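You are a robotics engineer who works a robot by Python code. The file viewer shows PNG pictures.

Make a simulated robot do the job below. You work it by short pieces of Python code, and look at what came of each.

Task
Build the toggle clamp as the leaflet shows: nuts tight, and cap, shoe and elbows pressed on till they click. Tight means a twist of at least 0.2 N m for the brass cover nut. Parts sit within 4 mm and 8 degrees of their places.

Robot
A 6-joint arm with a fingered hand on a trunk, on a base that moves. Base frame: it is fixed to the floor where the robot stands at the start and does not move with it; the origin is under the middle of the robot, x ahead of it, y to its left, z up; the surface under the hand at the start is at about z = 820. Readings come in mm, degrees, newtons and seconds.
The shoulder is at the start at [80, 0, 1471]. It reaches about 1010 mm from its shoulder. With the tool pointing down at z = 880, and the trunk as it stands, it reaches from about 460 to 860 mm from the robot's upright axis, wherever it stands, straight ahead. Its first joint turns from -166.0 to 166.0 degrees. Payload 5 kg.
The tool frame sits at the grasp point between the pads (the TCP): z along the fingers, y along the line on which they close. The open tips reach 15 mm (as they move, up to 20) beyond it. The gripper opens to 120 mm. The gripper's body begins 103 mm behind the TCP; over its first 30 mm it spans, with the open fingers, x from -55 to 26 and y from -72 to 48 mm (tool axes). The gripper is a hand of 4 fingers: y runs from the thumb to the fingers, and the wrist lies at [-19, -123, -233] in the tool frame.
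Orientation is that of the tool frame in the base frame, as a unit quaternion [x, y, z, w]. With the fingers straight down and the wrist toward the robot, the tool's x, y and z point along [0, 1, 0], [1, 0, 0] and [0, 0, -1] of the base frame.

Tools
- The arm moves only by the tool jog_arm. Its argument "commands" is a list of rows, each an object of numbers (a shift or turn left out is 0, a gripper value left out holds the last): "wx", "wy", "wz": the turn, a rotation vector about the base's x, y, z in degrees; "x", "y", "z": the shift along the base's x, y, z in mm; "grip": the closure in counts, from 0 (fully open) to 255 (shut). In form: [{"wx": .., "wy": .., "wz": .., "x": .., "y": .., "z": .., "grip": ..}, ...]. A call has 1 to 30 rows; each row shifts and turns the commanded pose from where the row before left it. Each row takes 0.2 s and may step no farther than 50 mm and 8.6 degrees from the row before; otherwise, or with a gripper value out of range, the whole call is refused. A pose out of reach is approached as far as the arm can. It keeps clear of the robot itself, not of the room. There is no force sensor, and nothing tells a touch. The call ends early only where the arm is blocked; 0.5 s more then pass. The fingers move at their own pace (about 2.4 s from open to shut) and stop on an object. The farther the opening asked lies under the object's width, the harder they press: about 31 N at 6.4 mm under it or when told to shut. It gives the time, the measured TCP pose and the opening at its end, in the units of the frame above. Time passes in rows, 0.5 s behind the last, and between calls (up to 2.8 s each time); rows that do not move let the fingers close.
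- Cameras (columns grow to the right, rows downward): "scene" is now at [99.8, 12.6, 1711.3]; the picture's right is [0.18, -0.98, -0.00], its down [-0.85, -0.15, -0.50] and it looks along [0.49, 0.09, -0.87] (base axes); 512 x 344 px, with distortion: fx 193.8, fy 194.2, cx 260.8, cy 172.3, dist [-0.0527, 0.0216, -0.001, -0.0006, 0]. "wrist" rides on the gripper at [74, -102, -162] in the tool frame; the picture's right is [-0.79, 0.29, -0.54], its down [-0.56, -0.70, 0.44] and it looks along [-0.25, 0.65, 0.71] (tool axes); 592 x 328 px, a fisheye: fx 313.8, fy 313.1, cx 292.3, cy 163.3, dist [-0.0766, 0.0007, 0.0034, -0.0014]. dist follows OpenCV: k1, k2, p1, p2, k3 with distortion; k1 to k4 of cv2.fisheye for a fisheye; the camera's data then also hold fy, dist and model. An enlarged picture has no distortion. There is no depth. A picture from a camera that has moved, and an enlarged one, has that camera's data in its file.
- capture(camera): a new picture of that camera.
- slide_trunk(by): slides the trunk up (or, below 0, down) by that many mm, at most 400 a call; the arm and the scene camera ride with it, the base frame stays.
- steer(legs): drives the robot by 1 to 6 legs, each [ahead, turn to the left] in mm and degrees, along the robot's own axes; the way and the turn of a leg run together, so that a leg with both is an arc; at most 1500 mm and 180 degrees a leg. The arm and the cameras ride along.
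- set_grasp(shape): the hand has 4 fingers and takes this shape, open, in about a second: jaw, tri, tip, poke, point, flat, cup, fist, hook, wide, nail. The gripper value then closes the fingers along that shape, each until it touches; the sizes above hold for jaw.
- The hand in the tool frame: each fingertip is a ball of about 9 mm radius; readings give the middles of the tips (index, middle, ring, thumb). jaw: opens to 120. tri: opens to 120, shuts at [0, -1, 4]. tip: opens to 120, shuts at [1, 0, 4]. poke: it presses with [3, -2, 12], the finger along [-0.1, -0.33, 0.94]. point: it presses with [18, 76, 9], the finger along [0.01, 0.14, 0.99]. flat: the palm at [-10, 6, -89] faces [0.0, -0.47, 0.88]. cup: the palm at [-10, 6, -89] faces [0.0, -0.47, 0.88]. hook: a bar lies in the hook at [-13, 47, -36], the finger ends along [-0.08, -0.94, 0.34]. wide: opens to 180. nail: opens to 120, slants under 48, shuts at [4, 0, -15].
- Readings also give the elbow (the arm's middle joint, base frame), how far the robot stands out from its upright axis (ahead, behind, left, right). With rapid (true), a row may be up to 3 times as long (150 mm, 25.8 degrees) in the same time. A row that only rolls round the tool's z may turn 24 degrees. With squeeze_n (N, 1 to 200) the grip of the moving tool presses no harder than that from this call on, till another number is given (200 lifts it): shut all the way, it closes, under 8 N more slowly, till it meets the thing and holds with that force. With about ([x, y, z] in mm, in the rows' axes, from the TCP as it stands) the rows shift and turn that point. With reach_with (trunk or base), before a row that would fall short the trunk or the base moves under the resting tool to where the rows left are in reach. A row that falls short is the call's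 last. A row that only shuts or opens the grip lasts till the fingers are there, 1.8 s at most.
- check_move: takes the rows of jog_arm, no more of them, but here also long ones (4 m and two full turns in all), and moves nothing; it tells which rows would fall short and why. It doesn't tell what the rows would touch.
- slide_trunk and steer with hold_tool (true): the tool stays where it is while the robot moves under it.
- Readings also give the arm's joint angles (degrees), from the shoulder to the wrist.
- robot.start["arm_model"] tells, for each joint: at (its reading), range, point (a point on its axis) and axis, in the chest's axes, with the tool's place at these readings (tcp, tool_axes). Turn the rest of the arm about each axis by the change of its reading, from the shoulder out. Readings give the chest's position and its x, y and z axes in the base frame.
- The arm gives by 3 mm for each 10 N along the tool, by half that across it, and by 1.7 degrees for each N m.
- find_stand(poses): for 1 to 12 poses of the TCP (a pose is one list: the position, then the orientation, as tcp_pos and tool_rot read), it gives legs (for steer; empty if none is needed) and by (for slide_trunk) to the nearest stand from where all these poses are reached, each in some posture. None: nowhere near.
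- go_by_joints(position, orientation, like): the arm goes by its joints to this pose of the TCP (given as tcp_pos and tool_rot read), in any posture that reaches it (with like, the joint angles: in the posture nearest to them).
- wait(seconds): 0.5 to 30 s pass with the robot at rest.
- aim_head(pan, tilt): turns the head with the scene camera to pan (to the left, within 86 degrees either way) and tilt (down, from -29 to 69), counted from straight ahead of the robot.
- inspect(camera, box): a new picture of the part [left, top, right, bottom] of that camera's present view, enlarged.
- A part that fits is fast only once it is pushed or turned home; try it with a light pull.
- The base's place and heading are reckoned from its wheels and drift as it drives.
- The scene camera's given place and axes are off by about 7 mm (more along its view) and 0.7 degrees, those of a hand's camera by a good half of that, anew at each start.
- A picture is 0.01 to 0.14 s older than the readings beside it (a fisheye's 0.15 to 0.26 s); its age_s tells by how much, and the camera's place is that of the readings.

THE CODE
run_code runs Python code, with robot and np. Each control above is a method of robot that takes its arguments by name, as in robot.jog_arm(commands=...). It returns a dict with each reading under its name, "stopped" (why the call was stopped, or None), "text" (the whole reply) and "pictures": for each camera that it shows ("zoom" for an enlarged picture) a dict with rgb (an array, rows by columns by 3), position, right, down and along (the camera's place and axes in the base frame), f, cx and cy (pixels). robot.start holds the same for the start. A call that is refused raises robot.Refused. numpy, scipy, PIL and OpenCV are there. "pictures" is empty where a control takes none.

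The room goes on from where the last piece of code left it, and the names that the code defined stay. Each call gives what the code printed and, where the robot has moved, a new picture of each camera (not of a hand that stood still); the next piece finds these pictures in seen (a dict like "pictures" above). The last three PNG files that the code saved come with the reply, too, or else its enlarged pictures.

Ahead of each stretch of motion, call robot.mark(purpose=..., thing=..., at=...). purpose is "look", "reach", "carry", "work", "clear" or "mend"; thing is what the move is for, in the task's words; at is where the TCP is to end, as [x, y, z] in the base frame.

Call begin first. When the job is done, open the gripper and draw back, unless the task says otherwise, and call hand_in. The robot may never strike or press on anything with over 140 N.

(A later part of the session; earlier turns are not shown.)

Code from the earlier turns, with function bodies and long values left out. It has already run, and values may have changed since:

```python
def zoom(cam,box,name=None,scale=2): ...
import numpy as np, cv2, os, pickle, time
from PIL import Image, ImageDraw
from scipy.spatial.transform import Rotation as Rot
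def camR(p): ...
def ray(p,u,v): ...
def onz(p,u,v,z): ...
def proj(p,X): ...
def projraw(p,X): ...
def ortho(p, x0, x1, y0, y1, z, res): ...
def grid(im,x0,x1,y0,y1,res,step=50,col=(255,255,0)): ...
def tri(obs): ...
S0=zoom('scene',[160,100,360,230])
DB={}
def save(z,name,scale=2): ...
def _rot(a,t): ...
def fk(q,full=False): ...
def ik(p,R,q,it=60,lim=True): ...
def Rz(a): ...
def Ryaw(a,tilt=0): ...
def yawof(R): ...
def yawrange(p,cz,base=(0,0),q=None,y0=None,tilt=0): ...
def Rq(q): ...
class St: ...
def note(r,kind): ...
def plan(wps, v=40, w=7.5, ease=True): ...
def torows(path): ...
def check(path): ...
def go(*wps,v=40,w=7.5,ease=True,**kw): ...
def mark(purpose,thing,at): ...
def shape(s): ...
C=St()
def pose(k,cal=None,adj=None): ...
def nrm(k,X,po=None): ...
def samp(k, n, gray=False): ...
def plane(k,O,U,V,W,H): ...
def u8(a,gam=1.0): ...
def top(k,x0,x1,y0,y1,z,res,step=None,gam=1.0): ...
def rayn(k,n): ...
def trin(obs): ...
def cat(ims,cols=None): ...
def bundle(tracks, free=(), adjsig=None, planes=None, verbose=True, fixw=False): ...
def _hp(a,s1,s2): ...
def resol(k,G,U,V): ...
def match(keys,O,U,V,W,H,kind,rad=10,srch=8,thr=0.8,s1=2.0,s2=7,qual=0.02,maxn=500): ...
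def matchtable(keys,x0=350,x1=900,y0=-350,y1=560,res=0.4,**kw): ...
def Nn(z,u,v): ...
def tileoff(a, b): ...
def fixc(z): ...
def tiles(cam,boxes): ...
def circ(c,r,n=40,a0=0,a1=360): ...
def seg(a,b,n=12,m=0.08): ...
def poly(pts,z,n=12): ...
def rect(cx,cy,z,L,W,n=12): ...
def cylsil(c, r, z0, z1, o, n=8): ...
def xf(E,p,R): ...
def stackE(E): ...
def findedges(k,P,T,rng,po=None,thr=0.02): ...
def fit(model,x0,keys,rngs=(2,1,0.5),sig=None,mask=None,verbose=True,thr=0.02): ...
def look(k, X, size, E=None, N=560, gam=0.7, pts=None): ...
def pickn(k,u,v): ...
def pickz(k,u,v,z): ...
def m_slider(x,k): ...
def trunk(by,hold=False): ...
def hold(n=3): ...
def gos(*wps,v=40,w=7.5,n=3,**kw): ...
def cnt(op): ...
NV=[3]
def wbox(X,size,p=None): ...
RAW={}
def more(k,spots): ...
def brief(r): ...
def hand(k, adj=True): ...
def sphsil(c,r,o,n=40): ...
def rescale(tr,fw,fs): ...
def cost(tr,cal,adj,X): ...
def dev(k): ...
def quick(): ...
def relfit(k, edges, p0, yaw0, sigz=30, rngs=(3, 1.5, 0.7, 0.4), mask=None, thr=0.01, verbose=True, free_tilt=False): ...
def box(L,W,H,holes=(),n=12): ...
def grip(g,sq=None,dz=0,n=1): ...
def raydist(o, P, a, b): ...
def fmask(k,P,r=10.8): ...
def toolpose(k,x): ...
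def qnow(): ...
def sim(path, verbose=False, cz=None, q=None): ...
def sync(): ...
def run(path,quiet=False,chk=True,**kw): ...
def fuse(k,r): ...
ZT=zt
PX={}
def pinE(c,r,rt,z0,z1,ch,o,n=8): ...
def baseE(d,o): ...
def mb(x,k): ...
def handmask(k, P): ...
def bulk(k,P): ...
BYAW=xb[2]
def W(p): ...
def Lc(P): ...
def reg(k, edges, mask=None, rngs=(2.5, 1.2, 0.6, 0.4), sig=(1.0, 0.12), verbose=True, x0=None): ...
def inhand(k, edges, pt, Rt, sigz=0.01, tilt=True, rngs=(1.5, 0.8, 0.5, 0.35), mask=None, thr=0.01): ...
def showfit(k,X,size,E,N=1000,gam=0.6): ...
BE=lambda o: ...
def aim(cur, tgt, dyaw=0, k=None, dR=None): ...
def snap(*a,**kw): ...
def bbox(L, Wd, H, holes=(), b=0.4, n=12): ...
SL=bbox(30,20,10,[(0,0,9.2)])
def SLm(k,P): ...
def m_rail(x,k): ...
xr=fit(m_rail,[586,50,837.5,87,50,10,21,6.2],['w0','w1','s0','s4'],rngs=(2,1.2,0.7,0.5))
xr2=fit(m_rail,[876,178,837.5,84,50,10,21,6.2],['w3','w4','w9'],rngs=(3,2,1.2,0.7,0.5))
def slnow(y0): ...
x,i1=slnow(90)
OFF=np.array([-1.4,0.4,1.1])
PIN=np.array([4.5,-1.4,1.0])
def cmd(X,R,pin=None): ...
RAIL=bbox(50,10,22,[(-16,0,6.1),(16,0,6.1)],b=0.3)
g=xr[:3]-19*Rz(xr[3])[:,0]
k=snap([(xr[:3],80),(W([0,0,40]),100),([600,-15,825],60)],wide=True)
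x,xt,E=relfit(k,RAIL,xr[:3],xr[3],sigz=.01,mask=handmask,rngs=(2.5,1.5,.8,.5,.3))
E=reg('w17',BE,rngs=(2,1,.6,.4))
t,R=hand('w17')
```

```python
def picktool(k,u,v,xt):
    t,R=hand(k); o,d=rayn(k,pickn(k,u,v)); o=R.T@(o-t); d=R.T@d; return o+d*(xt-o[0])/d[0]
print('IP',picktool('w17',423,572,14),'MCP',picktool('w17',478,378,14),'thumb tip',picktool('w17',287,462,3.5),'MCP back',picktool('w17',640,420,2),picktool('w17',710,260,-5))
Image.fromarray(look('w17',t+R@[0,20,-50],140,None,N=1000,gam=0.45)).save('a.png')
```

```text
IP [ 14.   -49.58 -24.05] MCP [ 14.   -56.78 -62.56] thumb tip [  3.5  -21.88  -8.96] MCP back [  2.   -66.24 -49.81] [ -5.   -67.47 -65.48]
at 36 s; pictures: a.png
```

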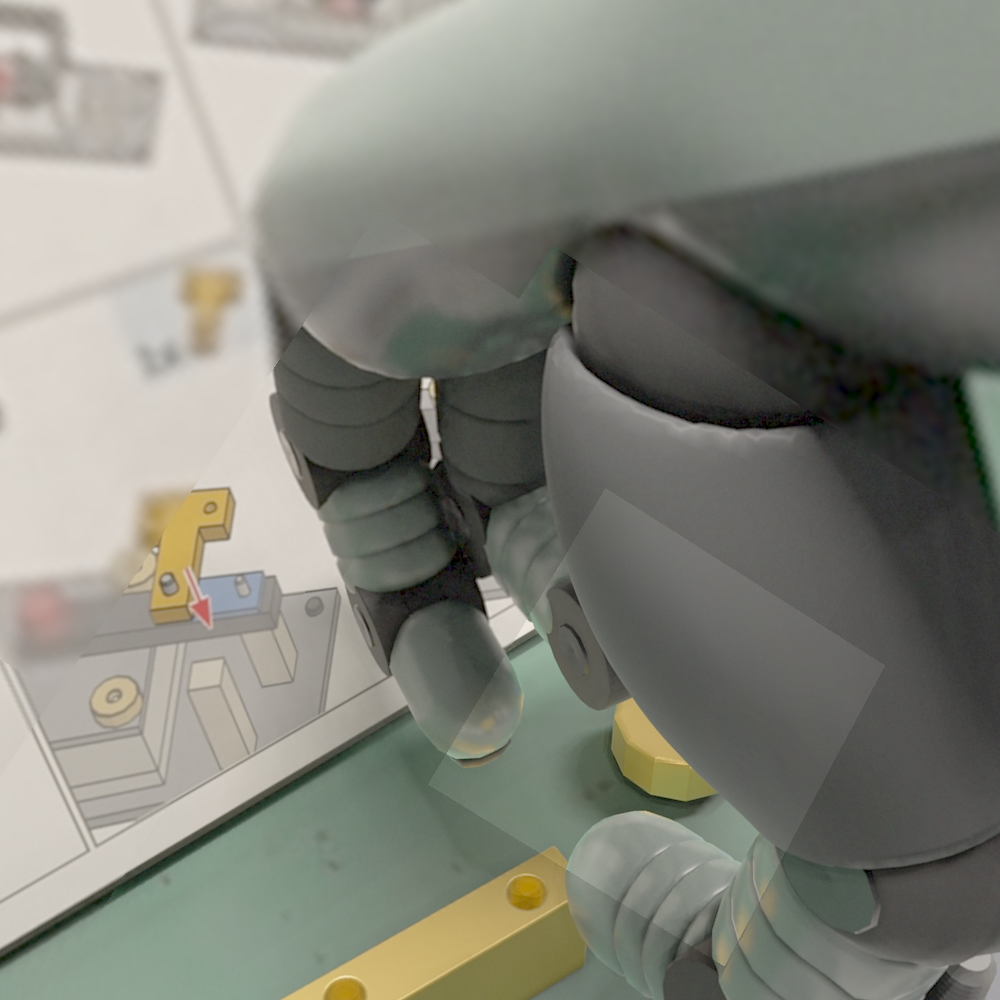

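```python
print('tip',picktool('w17',466,700,4.5),'DIP',picktool('w17',368,632,15),'PIP',picktool('w17',292,450,20),'mid DIP',picktool('w17',573,650,-3))
x,xt,E=relfit('w17',RAIL,xr[:3],xr[3],sigz=.01,mask=handmask,rngs=(1.5,.8,.5,.3)); print(xt)
t,R=hand('w17'); g=x[:3]+12.5*Rz(x[3])[:,0]-[0,0,6]
p=C.p+g-(t+R@PIN); print(p,t-C.p)
mark('reach','first brass rail',p)
gos((p+[0,0,14],C.R),(p,C.R),v=16,n=1)
run([(C.p.copy(),C.R.copy(),255)]*3,squeeze_n=10); quick()
k=snap([(x[:3],70)],wide=False)
x,xt,E=relfit(k,RAIL,x[:3],x[3],sigz=.01,mask=handmask,rngs=(2.5,1.5,.8,.5,.3)); print(xt)
Image.fromarray(showfit(k,x[:3],80,E)).save('a.png')
```

```text
tip [ 4.5  22.45 -9.4 ] DIP [ 15.    34.51 -20.  ] PIP [ 20.    44.75 -51.03] mid DIP [ -3.     5.09 -31.36]
x [584.24  50.82 838.01  86.48   0.     0.  ] sd [0.03 0.03 0.01 0.12 0.   0.  ]
  w17 137/152 med 0.04
[24.05 -1.   11.18]
[587.83  59.07 831.85] [-1.76 -0.38  1.13]
t 36.8 tcp [586.5, 58.8, 830.8] yaw -4.4 dev [-1.3 -0.3 -1. ] [ 0.4  -0.1   0.17] open 24.4 elb [135.6, 7.4, 965.1] q [ -7   2 111  -7 -77  11] stop None
t 38.9 tcp [586.2, 58.8, 832.8] yaw -4.3 dev [-1.6 -0.3  1. ] [ 0.49 -0.02  0.24] open 2.5 elb [135.6, 7.4, 965.1] q [ -7   2 111  -7 -77  11] stop None
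  hand [585.95  58.93 832.76] dev [-1.88 -0.15  0.91] [ 0.38 -0.17  0.25] tips [5.1, 8.8, -14.1] [2.0, -14.9, -15.4]
view w18
x [583.45  51.06 838.01  88.91  -0.    -0.  ] sd [0.07 0.04 0.01 0.36 0.   0.  ]
  w18 46/152 med 0.04
[-7.94 -2.03 -5.29]
at 39 s; pictures: scene, wrist, a.png
```

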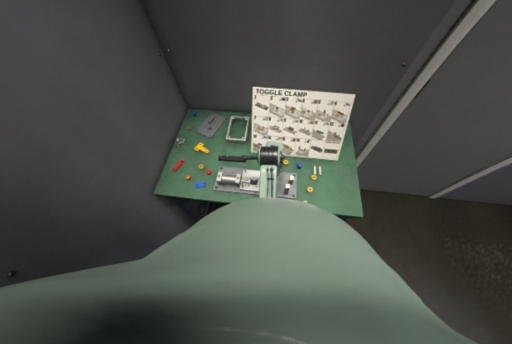

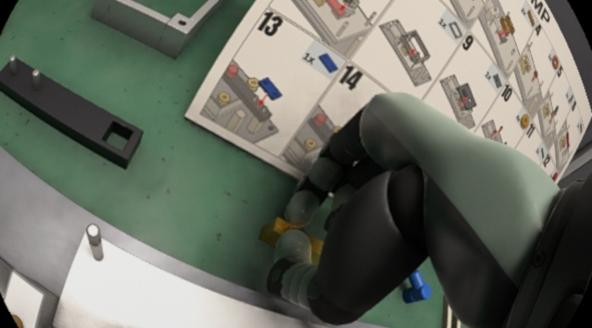

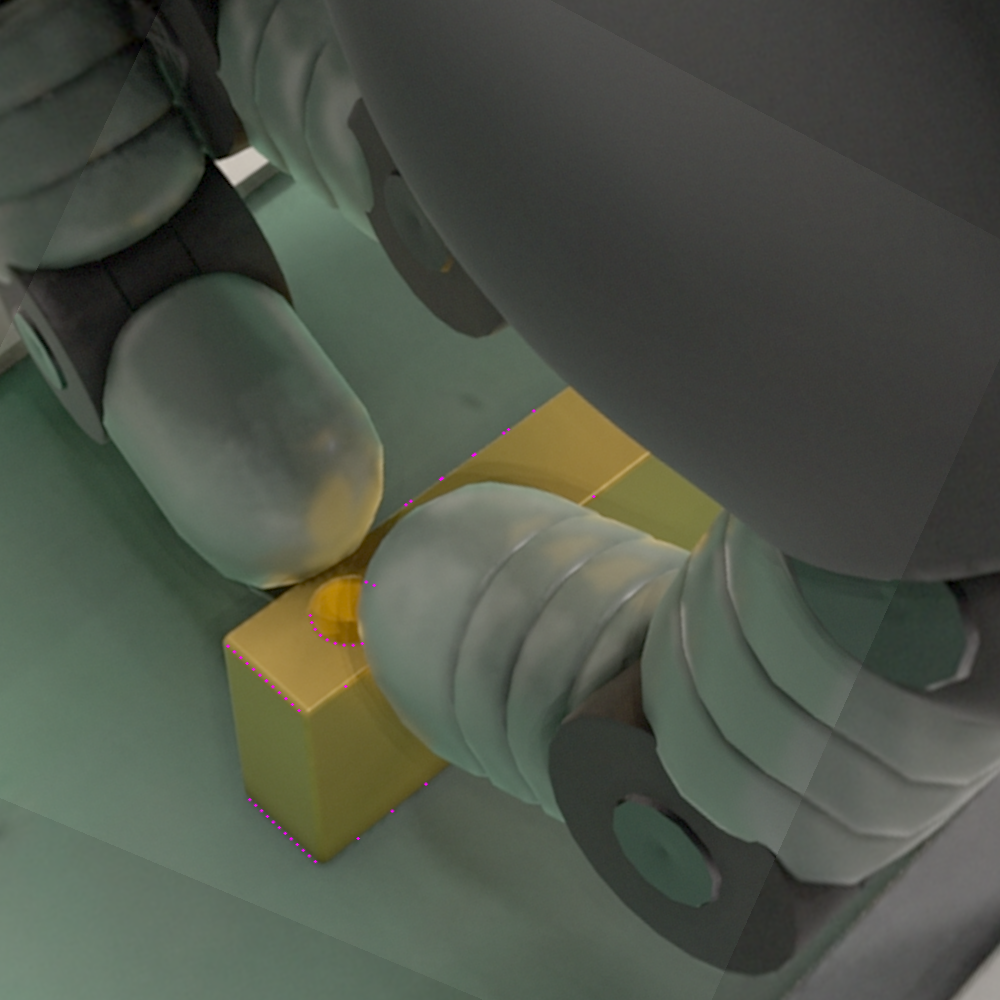

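```python
def bbox(L,Wd,H,holes=(),b=0.3,n=14):
    s=0.29*b; l,w=L/2-s,Wd/2-s; c=[(-l,-w),(l,-w),(l,w),(-l,w)]
    def f(o):
        E=rect(0,0,-s,2*l,2*w,n)+[circ([x,y,-s],d/2+s,28) for x,y,d in holes]; vis=[]
        for i in range(4):
            a,b_=np.array(c[i]),np.array(c[(i+1)%4]); nn=np.array([b_[1]-a[1],a[0]-b_[0]]); vis.append((o[:2]-a)@nn>0)
        for i in range(4):
            a,b_=c[i],c[(i+1)%4]
            E.append(seg([*a,-H+s],[*b_,-H+s],n) if vis[i] else seg([*a,-s],[*b_,-s],n,0.12))
            E.append(seg([*a,-s],[*a,-H+s],8,0.15) if vis[i] or vis[i-1] else seg([*a,-s],[*b_,-s],8,0.2))
        return E
    return f
RAIL=bbox(50,10,22,[(-16,0,6.1),(16,0,6.1)])
pt,Rt_=toolpose('w18',x)
x,pt,Rt_,Es=inhand('w18',RAIL,pt,Rt_,sigz=.01,rngs=(1,.6,.4,.3)); pt0=pt.copy()
mark('carry','first brass rail',W([-40,65,38]))
gos((C.p+[0,0,16],C.R),v=8,n=2)
k=snap([(x[:3]+[0,0,10],70)],wide=False)
x,pt,Rt_,Es=inhand(k,RAIL,pt,Rt_,sigz=1,rngs=(2.5,1.5,1,.6,.4,.3)); print(C.r['fingertips'])
Image.fromarray(showfit(k,x[:3],80,Es)).save('a.png')
```

```text
x [583.29  51.06 838.01  89.72  -0.24  -1.11] sd [0.07 0.04 0.01 0.3  0.19 0.57]
  w18 72/200 med 0.04
  tool [-7.95 -2.19 -5.29] local [ 90.16 -13.45  21.59] yaw 86.91 tilt [-0.24 -1.11]
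t 39.9 tcp [585.2, 58.5, 847.9] yaw -4.3 dev [-2.6 -0.6  0.1] [ 0.4  -0.1   0.24] open 2.5 elb [142.6, 8.1, 968.9] q [ -7   3 113  -7 -79  11] stop None
view w19
x [582.51  51.   852.9   88.54  -0.66  -0.29] sd [0.52 0.34 0.86 0.38 0.22 0.6 ]
  w19 70/200 med 0.03
  tool [-8.21 -2.08 -5.22] local [ 89.38 -13.47  36.49] yaw 85.73 tilt [-0.66 -0.29]
[[5.1, 8.8, -14.1], [-11.1, -2.4, -68.7], [-33.3, -5.5, -78.6], [2.0, -14.9, -15.4]]
at 40 s; pictures: scene, wrist, a.png
```

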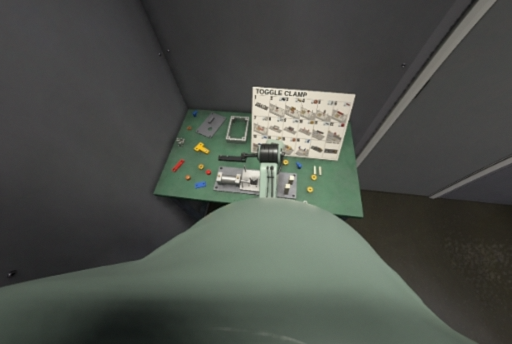

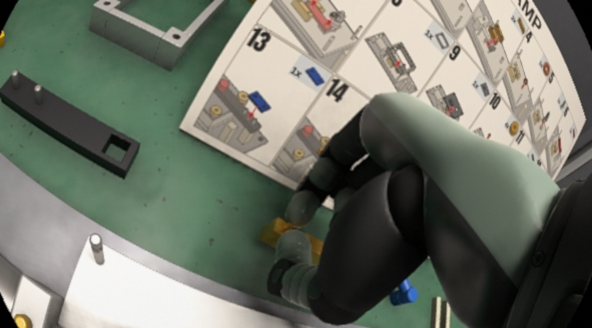

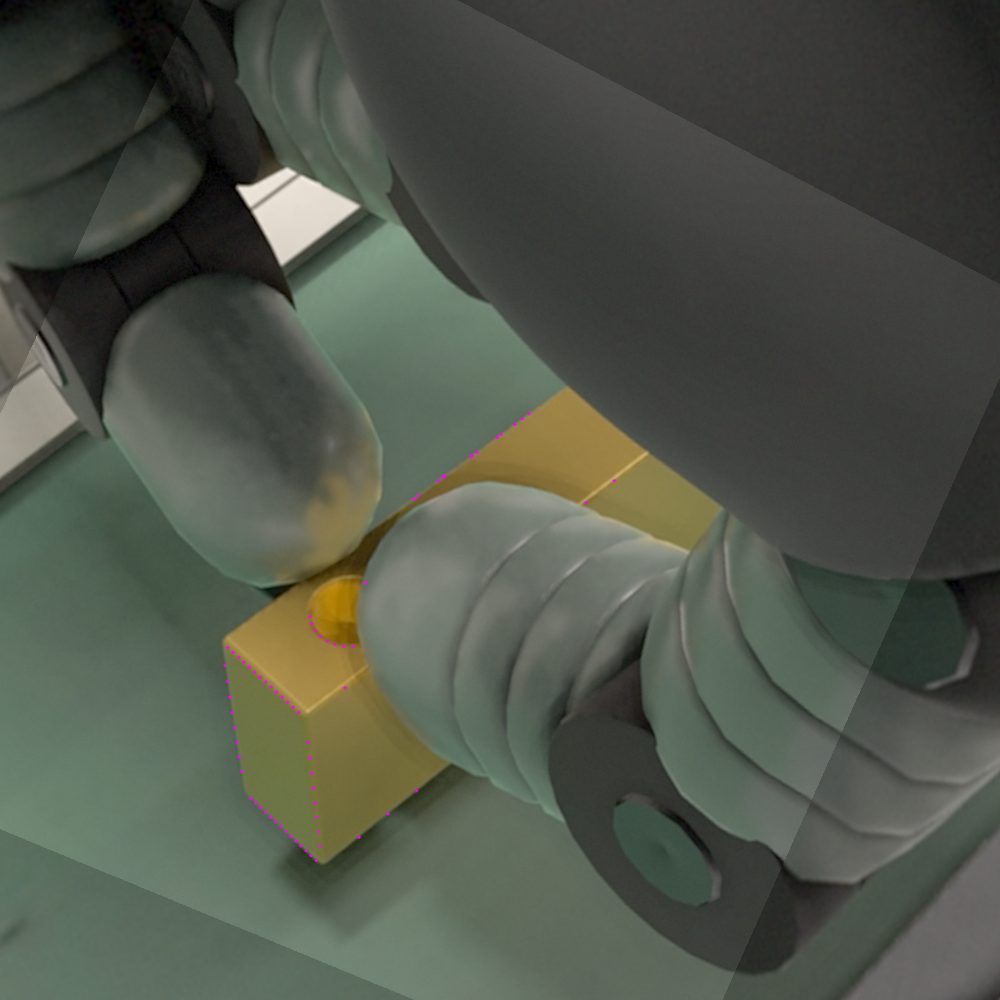

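```python
def toraw(n):
    n=np.atleast_2d(n); r=np.linalg.norm(n,axis=1); th=np.arctan(r); kk=RAW['wrist']['dist']; td=th*(1+kk[0]*th**2+kk[1]*th**4+kk[2]*th**6+kk[3]*th**8)
    return n*(td/r)[:,None]*[313.8,313.1]+[292.3,163.3]
bb=toraw(np.array([pickn('w19',u,v) for u,v in [(790,570),(722,522),(642,463),(562,398),(470,308),(390,198),(348,112),(315,0)]])); print(bb)
BULK=np.array([(372,92),(420,95),(500,150),(592,170),(592,420),(420,420),(330,335),(306,315),(304,290)]+[tuple(b) for b in bb]+[(330,150),(335,133),(358,110)],np.float32)
def inhand(k,edges,pt,Rt,sigz=0.01,tilt=10,rngs=(1.5,0.8,0.5,0.35),mask=None,thr=0.01,ref=None):
    t,R=hand(k); Rp=R@Rt; yaw=np.degrees(np.arctan2(Rp[1,0],Rp[0,0])); tl=np.degrees(Rot.from_matrix(Rp@Rz(yaw).T).as_rotvec())
    def Rof(x): return Rot.from_rotvec(np.radians([x[4],x[5],0])).as_matrix()@Rz(x[3])
    def m(x,kk):
        Q=Rof(x); o=Q.T@(pose(kk)[0]-x[:3]); return xf(edges(o),x[:3],Q)
    x=fit(m,[*(t+R@pt),yaw,tl[0],tl[1]],[k],rngs=rngs,sig=[30,30,sigz,30,tilt,tilt],mask=mask or handmask,thr=thr)
    pt,Rt=toolpose(k,x); print('  tool',pt,'local',Lc(x[:3]),'yaw %.2f'%(x[3]-BYAW),'tilt',x[4:]); return x,pt,Rt,m(x,k)
def Rx_(x): return Rot.from_rotvec(np.radians([x[4],x[5],0])).as_matrix()@Rz(x[3])
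def feat(x,ps): return Lc(x[:3]+np.array(ps,float)@Rx_(x).T)
t,R=hand('w18'); x,pt0,Rt0,Es=inhand('w18',RAIL,pt0,R.T@Rz(89),tilt=0.01,rngs=(.8,.5,.3))
x,pt,Rt_,Es=inhand('w19',RAIL,pt0,Rt0,tilt=0.3,rngs=(.8,.5,.3))
p,R=aim(Lc(x[:3]),[-42,57,59],90-(x[3]-BYAW))
gos((C.p+[-6,3,38],C.R),(p+[22,-8,22],R),(p+[0,0,16],R),(p,R),v=30)
BS=[(W([-42,57,35]),70),(W([-30,70,30]),100),(W([28,100,50]),70),(W([-40,110,60]),80)]
k=snap(BS+[(C.p+[0,0,0],70)],wide=False)
def held(k,x,edges,m=0.8):
    # mask of map points hidden behind a held part (convex hull of its edges)
    Q=Rx_(x); P,_=stackE(xf(edges(Q.T@(pose(k)[0]-x[:3])),x[:3],Q)); hull=cv2.convexHull((nrm(k,P)*200).astype(np.float32))
    return lambda kk,X: handmask(kk,X)&np.array([cv2.pointPolygonTest(hull,(float(a),float(b)),True)<-m for a,b in nrm(kk,X)*200])
x,pt,Rt_,Es=inhand(k,RAIL,pt,Rt_,tilt=0.3,rngs=(1,.5,.3))
E=reg(k,BE,mask=held(k,x,RAIL)); print('hand local',Lc(hand(k)[0]),'map-cmd',hand(k)[0]-C.p)
x,pt,Rt_,Es=inhand(k,RAIL,pt,Rt_,tilt=0.3,rngs=(.5,.3)); print(feat(x,[(16,0,-22),(-16,0,-22)]))
Image.fromarray(showfit(k,W([-40,65,45]),90,E+Es)).save('a.png')
```

```text
[[314.84 275.86]
 [316.78 266.18]
 [319.32 254.53]
 [322.49 242.47]
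 [327.77 227.72]
 [335.74 213.23]
 [342.9  204.18]
 [353.15 194.81]]
x [583.34  51.05 838.01  89.37  -0.    -0.  ] sd [0.05 0.04 0.01 0.23 0.01 0.01]
  w18 74/200 med 0.05
  tool [-7.96 -2.13 -5.29] local [ 90.22 -13.46  21.59] yaw 86.55 tilt [-0. -0.]
x [582.49  51.02 852.97  88.51  -0.45  -0.01] sd [0.06 0.04 0.01 0.28 0.17 0.26]
  w19 72/200 med 0.05
  tool [-8.19 -2.1  -5.29] local [ 89.36 -13.45  36.56] yaw 85.70 tilt [-0.45 -0.01]
t 42.4 tcp [450.4, 122.9, 869.9] yaw 0.0 dev [-2.2 -0.3 -0.4] [ 0.49 -0.    0.24] open 2.5 elb [39.0, -16.1, 965.4] q [-22 -12 132 -13 -86  19] stop None
view w20
x [448.37 114.61 875.86  93.58  -0.08   0.01] sd [0.06 0.04 0.01 0.22 0.17 0.27]
  w20 75/200 med 0.05
  tool [-8.28 -2.12 -5.29] local [-41.47  56.64  59.45] yaw 90.77 tilt [-0.08  0.01]
x [ 0.12  0.13 -0.17 -0.02 -0.02 -0.01] sd [0.19 0.22 0.22 0.06 0.06 0.04]
  w20 148/392 med 0.05
hand local [-38.79  64.91  54.1 ] map-cmd [-1.91 -0.17  0.23]
x [448.53 114.66 875.74  93.63   0.05  -0.01] sd [0.06 0.04 0.01 0.22 0.16 0.27]
  w20 75/200 med 0.04
  tool [-8.3  -2.12 -5.29] local [-41.31  56.69  59.33] yaw 90.82 tilt [ 0.05 -0.01]
[[-41.53  72.7   37.34]
 [-41.07  40.71  37.32]]
at 42 s; pictures: scene, wrist, a.png
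```

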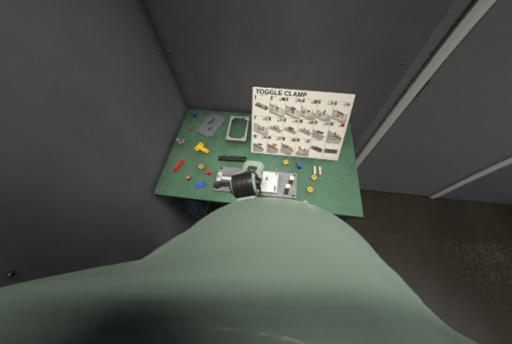

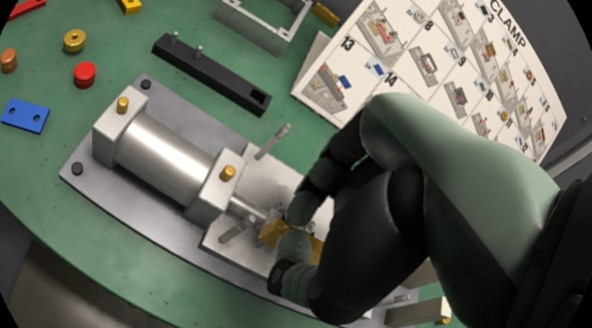

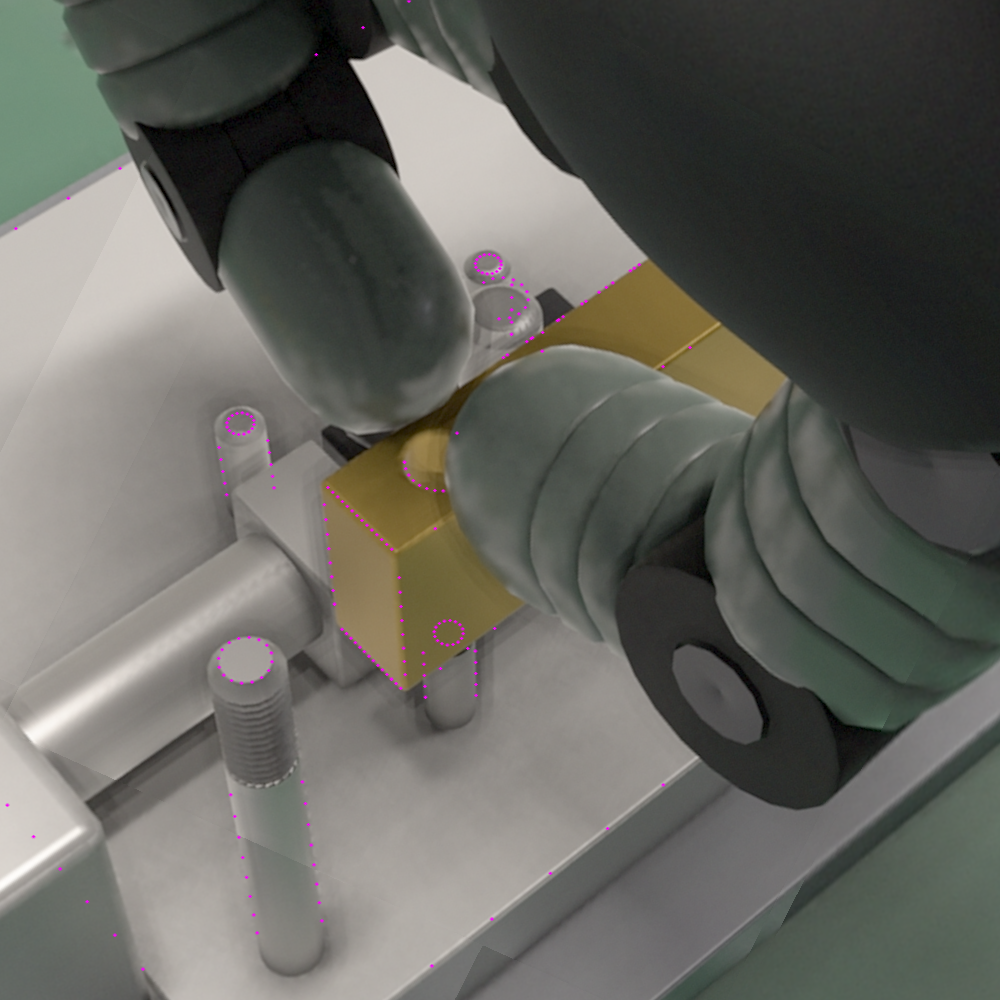

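```python
def status(edges,holes,spots,mapE=None,tilt=0.5,size=90,ctr=None,sigz=0.01,rngs=(1.5,1,.5,.3),wide=False):
    global x,pt,Rt_,k
    k=snap(spots+[(C.p+[0,0,0],70)],wide=wide)
    x,pt1,Rt1,Es=inhand(k,edges,pt,Rt_,tilt=tilt,rngs=rngs,sigz=sigz)
    E=reg(k,mapE or BE,mask=held(k,x,edges)); print('hand local',Lc(hand(k)[0]),'map-cmd',hand(k)[0]-C.p)
    x,pt,Rt_,Es=inhand(k,edges,pt1,Rt1,tilt=tilt,rngs=(.5,.3),sigz=sigz); print(feat(x,holes))
    Image.fromarray(showfit(k,x[:3] if ctr is None else W(ctr),size,E+Es)).save('a.png')
p,R=aim(Lc(x[:3]),[-42.2,57,50],-0.8)
gos(([p[0],p[1],C.p[2]-1.5],R),(p,R),v=3)
status(RAIL,[(16,0,-22),(-16,0,-22)],BS,tilt=1,ctr=[-40,65,40])
```

```text
t 44.1 tcp [449.8, 122.7, 862.8] yaw -0.5 dev [-2.  -0.7  1.8] [ 0.4  -0.08  0.55] open 2.1 elb [34.1, -19.4, 966.0] q [-23 -12 131 -14 -84  20] stop None
view w21
x [447.1  115.36 867.05  93.28  -3.35  -0.77] sd [0.06 0.04 0.01 0.26 0.19 0.55]
  w21 79/200 med 0.04
  tool [-7.49 -2.03 -5.29] local [-42.7   57.45  50.64] yaw 90.47 tilt [-3.35 -0.77]
x [ 1.11  0.7   0.05  0.01 -0.   -0.  ] sd [0.18 0.23 0.24 0.07 0.06 0.05]
  w21 134/392 med 0.08
hand local [-39.09  65.53  45.44] map-cmd [-1.45  0.19  0.9 ]
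x [448.2  116.09 867.09  93.28  -3.47  -1.12] sd [0.06 0.04 0.01 0.26 0.18 0.5 ]
  w21 79/200 med 0.04
  tool [-7.49 -2.05 -5.29] local [-41.57  58.13  50.68] yaw 90.47 tilt [-3.47 -1.12]
[[-41.33  72.75  27.74]
 [-41.09  40.81  29.7 ]]
at 44 s; pictures: scene, wrist, a.png
```

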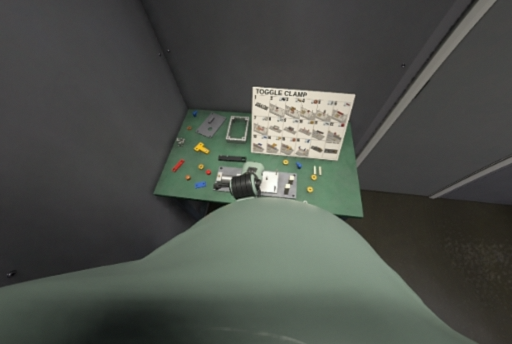

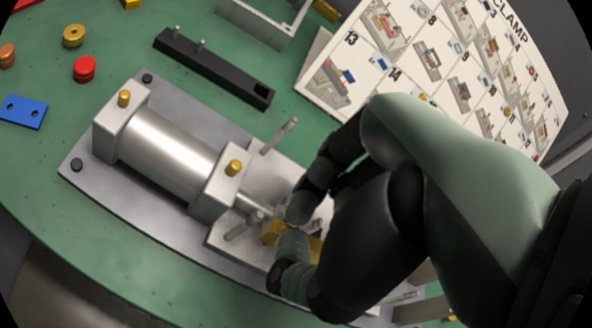

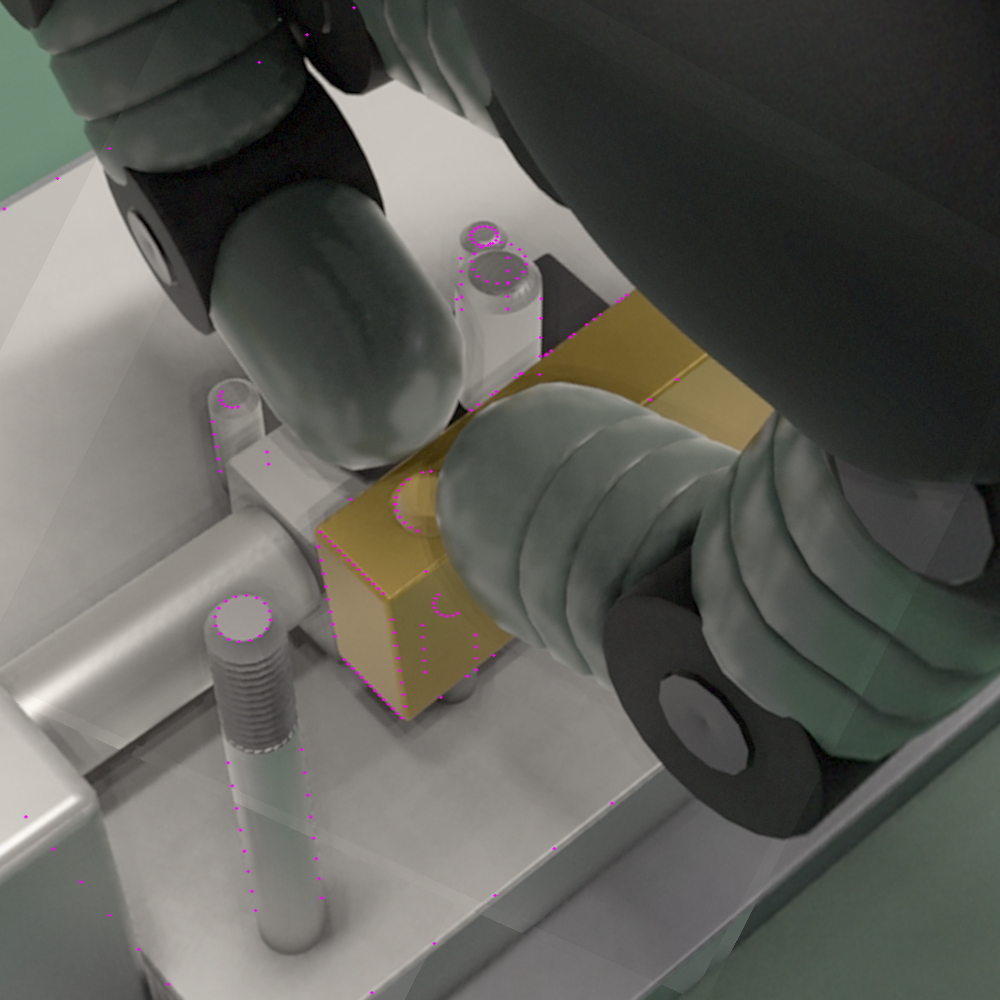

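```python
Q=Rot.from_rotvec(np.radians([2.5,0,0])).as_matrix()
p,R=aim(Lc(x[:3]),[-42.0,57.3,43.8],dR=Q); print(p-C.p)
gos((p,R),v=2.5)
status(RAIL,[(16,0,-22),(-16,0,-22)],BS,tilt=2,ctr=[-40,65,40])
```

```text
[-0.39 -0.63 -6.54]
t 45.6 tcp [448.7, 121.9, 854.4] yaw -1.0 dev [-2.7 -0.9 -0. ] [-0.15 -0.1   0.06] open 2.1 elb [27.1, -20.0, 967.5] q [-21 -13 131 -11 -82  21] stop None
view w22
x [446.75 114.66 859.75  92.91  -1.6   -2.32] sd [0.05 0.04 0.01 0.26 0.18 0.44]
  w22 85/200 med 0.02
  tool [-7.4  -2.07 -5.28] local [-43.09  56.77  43.34] yaw 90.10 tilt [-1.6  -2.32]
x [1.06 0.43 0.39 0.06 0.05 0.04] sd [0.17 0.21 0.22 0.06 0.06 0.04]
  w22 130/392 med 0.07
hand local [-39.51  64.86  38.6 ] map-cmd [-1.45  0.13  0.6 ]
x [447.72 115.32 859.97  93.03  -1.51  -2.41] sd [0.05 0.04 0.01 0.24 0.18 0.43]
  w22 84/200 med 0.02
  tool [-7.4  -2.08 -5.28] local [-42.09  57.39  43.56] yaw 90.22 tilt [-1.51 -2.41]
[[-41.24  72.76  21.13]
 [-41.14  40.77  22.05]]
at 46 s; pictures: scene, wrist, a.png
```

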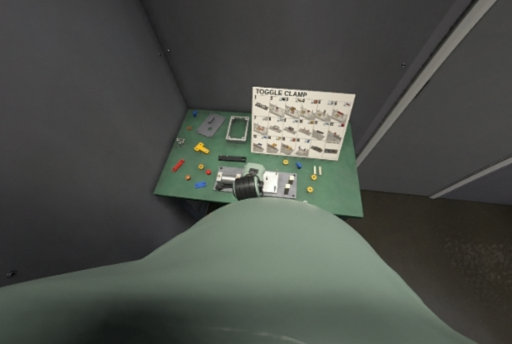

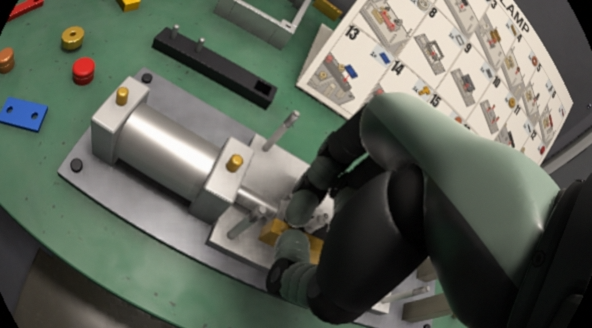

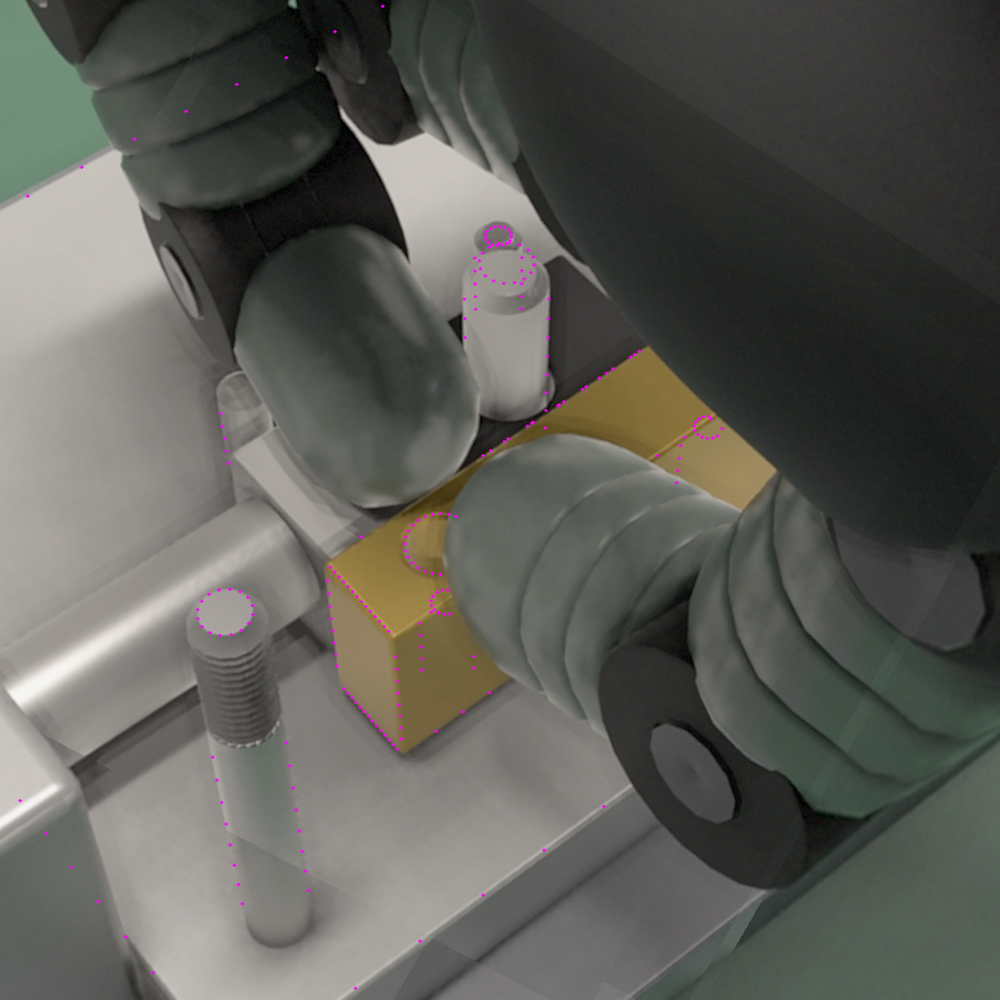

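```python
mark('clear','first brass rail',C.p+[0,0,45])
run([(C.p.copy(),C.R.copy(),cnt(20))]*2)
gos((C.p+[0,0,45],C.R),v=15)
k=snap(BS+[(W([-26,53,33]),60)],wide=True)
E=reg(k,BE); print('hand local',Lc(hand(k)[0]),'map-cmd',hand(k)[0]-C.p)
x,_,Es=relfit(k,RAIL,W([-42,57,42]),BYAW+90,sigz=3,mask=handmask,rngs=(1.5,1,.6,.4),free_tilt=True); print(Lc(x[:3]),x[3]-BYAW)
x,_,Es2=relfit(k,SL,W([-26,52.9,33]),BYAW+89,sigz=.01,mask=lambda k,P:SLm(k,P)&(Lc(P)[:,0]>-30),rngs=(1,.6,.4,.3)); print(Lc(x[:3]),x[3]-BYAW)
Image.fromarray(showfit(k,W([-30,60,35]),80,Es+Es2)).save('a.png')
```

```text
t 47.1 tcp [448.8, 121.9, 854.3] yaw -1.0 dev [-2.6 -0.9 -0.1] [-0.15 -0.1   0.06] open 19.0 elb [27.1, -20.0, 967.5] q [-21 -13 131 -11 -82  21] stop None
t 48.6 tcp [447.7, 120.9, 899.4] yaw -1.0 dev [-3.7 -1.9 -0. ] [-0.15 -0.1   0.06] open 20.4 elb [44.0, -13.2, 966.5] q [-21 -10 136 -11 -90  19] stop None
view w23
x [ 0.72 -0.28  0.24  0.07 -0.03 -0.02] sd [0.22 0.24 0.25 0.06 0.06 0.04]
  w23 177/392 med 0.06
hand local [-39.98  64.09  83.25] map-cmd [-1.88 -0.66  0.25]
x [448.65 114.52 856.01  93.45   1.05   0.69] sd [0.49 0.28 1.05 0.33 0.24 0.34]
  w23 101/200 med 0.04
[-41.2   56.54  39.6 ] 90.64108687857976
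x [464.59 111.35 849.41  91.68  -0.     0.  ] sd [0.08 0.06 0.01 0.6  0.   0.  ]
  w23 30/124 med 0.02
[-25.43  52.59  33.  ] 88.866982348094
at 49 s; pictures: scene, wrist, a.png
```

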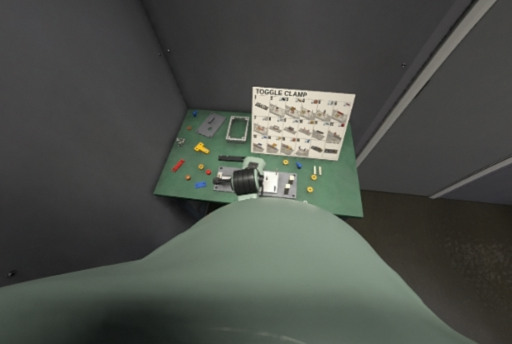

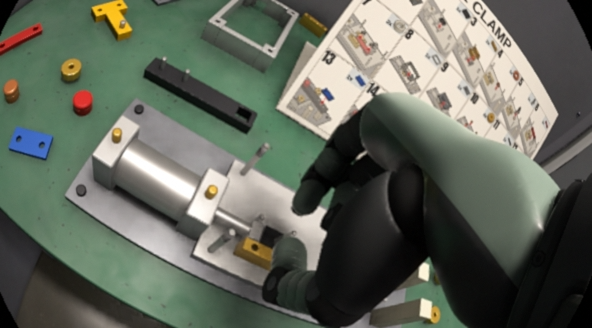

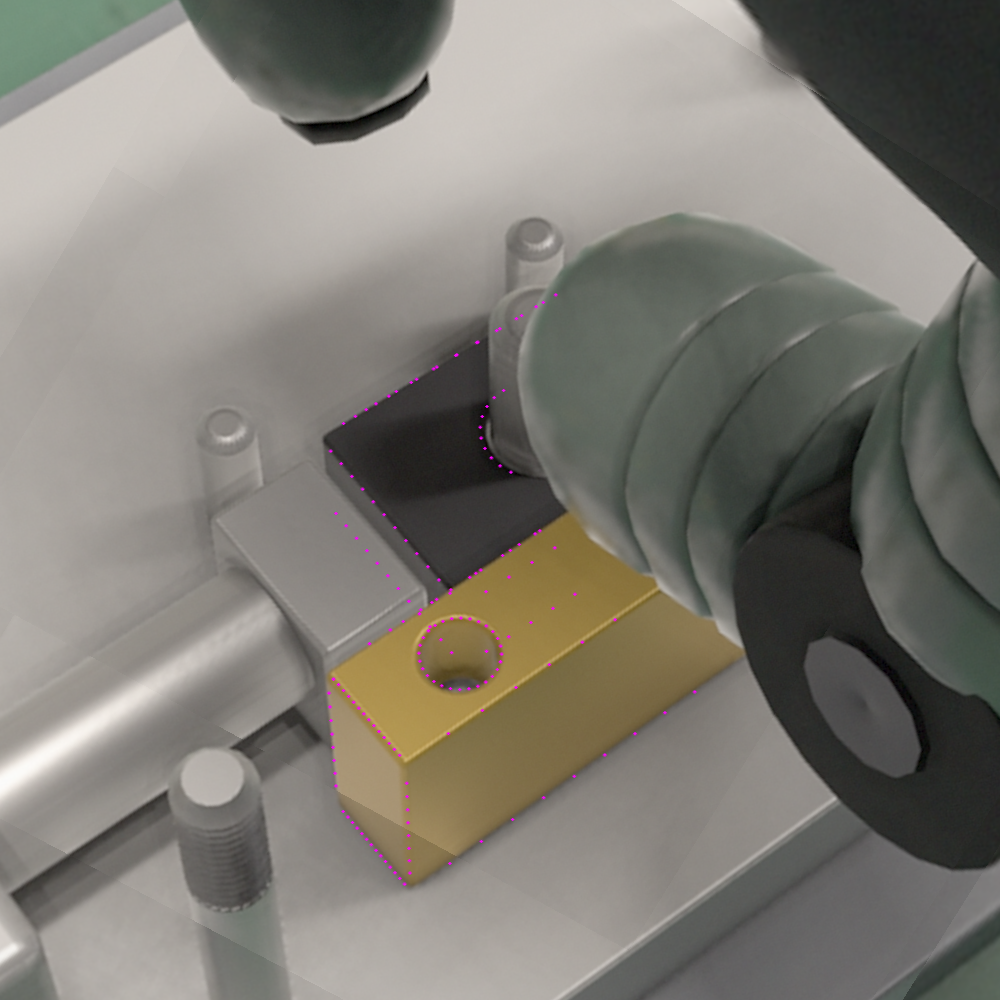

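```python
w10w=DB['w10'][4]; w1w=DB['w1'][9]; w9w=DB['w9'][4]
print(trin([('w10',Nn(w10w,1027/2,545/2)),('w1',Nn(w1w,822/2,521/2))]))
NV[0]+=1; DB['s24']=tiles('scene',[[150,85,235,142],[370,40,455,97],[130,20,215,77],[320,85,405,142]])
cat([look('w10',[880,560,850],300,N=600,gam=0.5),look('w1',[880,560,850],300,N=600,gam=0.5),look('s24',[880,560,850],300,N=600,gam=0.5),look('w9',[790,110,900],330,N=600,gam=0.5),look('w3',[790,110,900],330,N=600,gam=0.5),look('w4',[790,110,900],330,N=600,gam=0.5)],3).save('a.png')
```

```text
(array([ 925.36, -418.16, 1146.89]), array([0.67, 0.67]))
at 49 s; pictures: a.png
```

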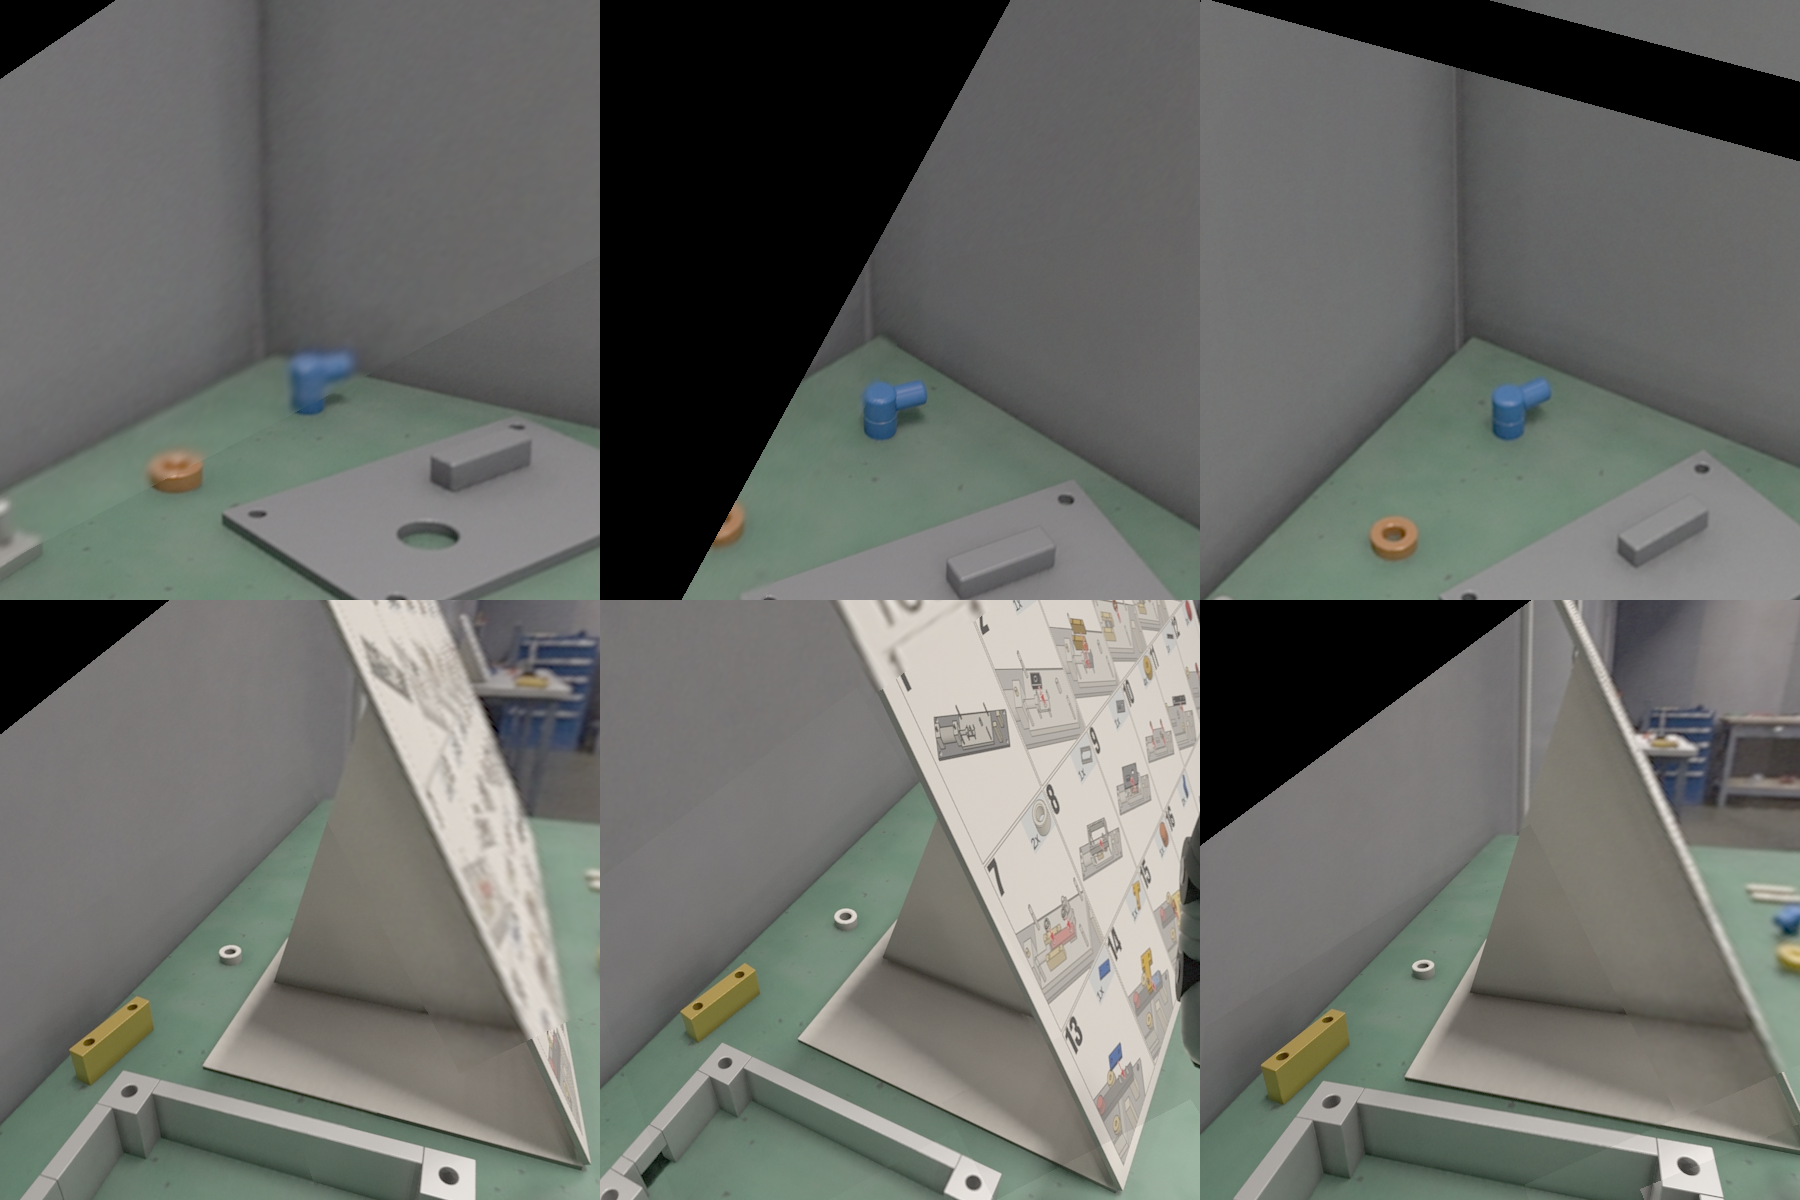

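```python
PK={'tablecorner':{'w10':(275,355),'w1':(283,335),'s24':(273,337)},'foot':{'w9':(204,467),'w3':(200,441),'w4':(206,478)},'wedge':{'w9':(275,381),'w3':(284,357),'w4':(271,392)},
'apex':{'w9':(367,108),'w4':(380,58)},'ring':{'w9':(230,351),'w3':(245,316),'w4':(223,366)},'leafBL':{'w9':(588,565),'w3':(521,591)},
'elbow':{'w10':(307,358),'w1':(279,391),'s24':(308,394)},'elbowtip':{'w10':(353,362),'w1':(323,392),'s24':(347,387)},'bush':{'w10':(176,462),'s24':(194,533)},'framecorner':{'w9':(123,471),'w3':(123,444),'w4':(124,482)}}
for n,d in PK.items():
    X,e=trin([(k,pickn(k,*uv)) for k,uv in d.items()]); PX[n]=X; print(n,X,Lc(X),e)
# wall corner: a vertical line
A=[];b=[]
for k,uv in {'w10':(263,200),'w1':(268,300),'s24':(258,200)}.items():
    o,d=rayn(k,pickn(k,*uv)); n=np.array([-d[1],d[0]]); n/=np.linalg.norm(n); A.append(n); b.append(n@o[:2])
c=np.linalg.lstsq(np.array(A),np.array(b),rcond=None)[0]; print('wall corner',c,Lc([*c,ZT]),np.array(A)@c-b)
print('screw',Lc([925.36,-418.16,1146.89]),'rail2',Lc(xr2[:3]),xr2[3]-BYAW)
TL,e=trin([('s0',Nn(S0,239,22)),('w10',Nn(w10w,758/2,293/2)),('w1',Nn(DB['w1'][9],251,207))]);print(TL,Lc(TL),e)
print('table back edge',[Lc(pickz('w9',u,v,ZT)) for u,v in ((100,418),(250,268))])
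```

```text
tablecorner [884.42 578.92 814.85] [416.84 498.99  -1.56] [0.34 0.78 0.97]
foot [823.44 168.72 817.87] [335.8   92.29   1.45] [0.25 0.54 0.3 ]
wedge [817.46  85.35 819.63] [325.74   9.31   3.22] [0.31 0.08 0.23]
apex [ 742.36  179.22 1011.01] [255.34 106.75 194.6 ] [1.8 1.8]
ring [860.41  69.06 823.6 ] [367.84  -9.07   7.19] [0.3  0.21 0.34]
leafBL [633.05 159.55 820.92] [145.19  92.47   4.51] [0.09 0.09]
elbow [831.16 520.4  841.69] [360.77 443.15  25.28] [0.07 0.12 0.19]
elbowtip [850.84 510.12 836.62] [379.93 431.92  20.21] [1.72 0.82 1.01]
bush [735.74 517.51 825.53] [265.32 444.96   9.12] [0.17 0.17]
framecorner [840.38 208.69 847.3 ] [354.68 131.37  30.89] [0.43 0.32 0.12]
wall corner [879.2  583.19] [411.84 503.52   0.  ] [ 1.04 -0.09 -0.96]
screw [ 408.8  -498.89  330.48] rail2 [389.    96.85  21.74] 80.88222369242126
[ 783.51  166.27 1081.3 ] [295.8   91.8  264.89] [1.84 0.94 0.95]
table back edge [array([417.72,  75.13,   0.  ]), array([ 419.13, -164.06,    0.  ])]
at 49 s; pictures: none, as the robot has not moved
```

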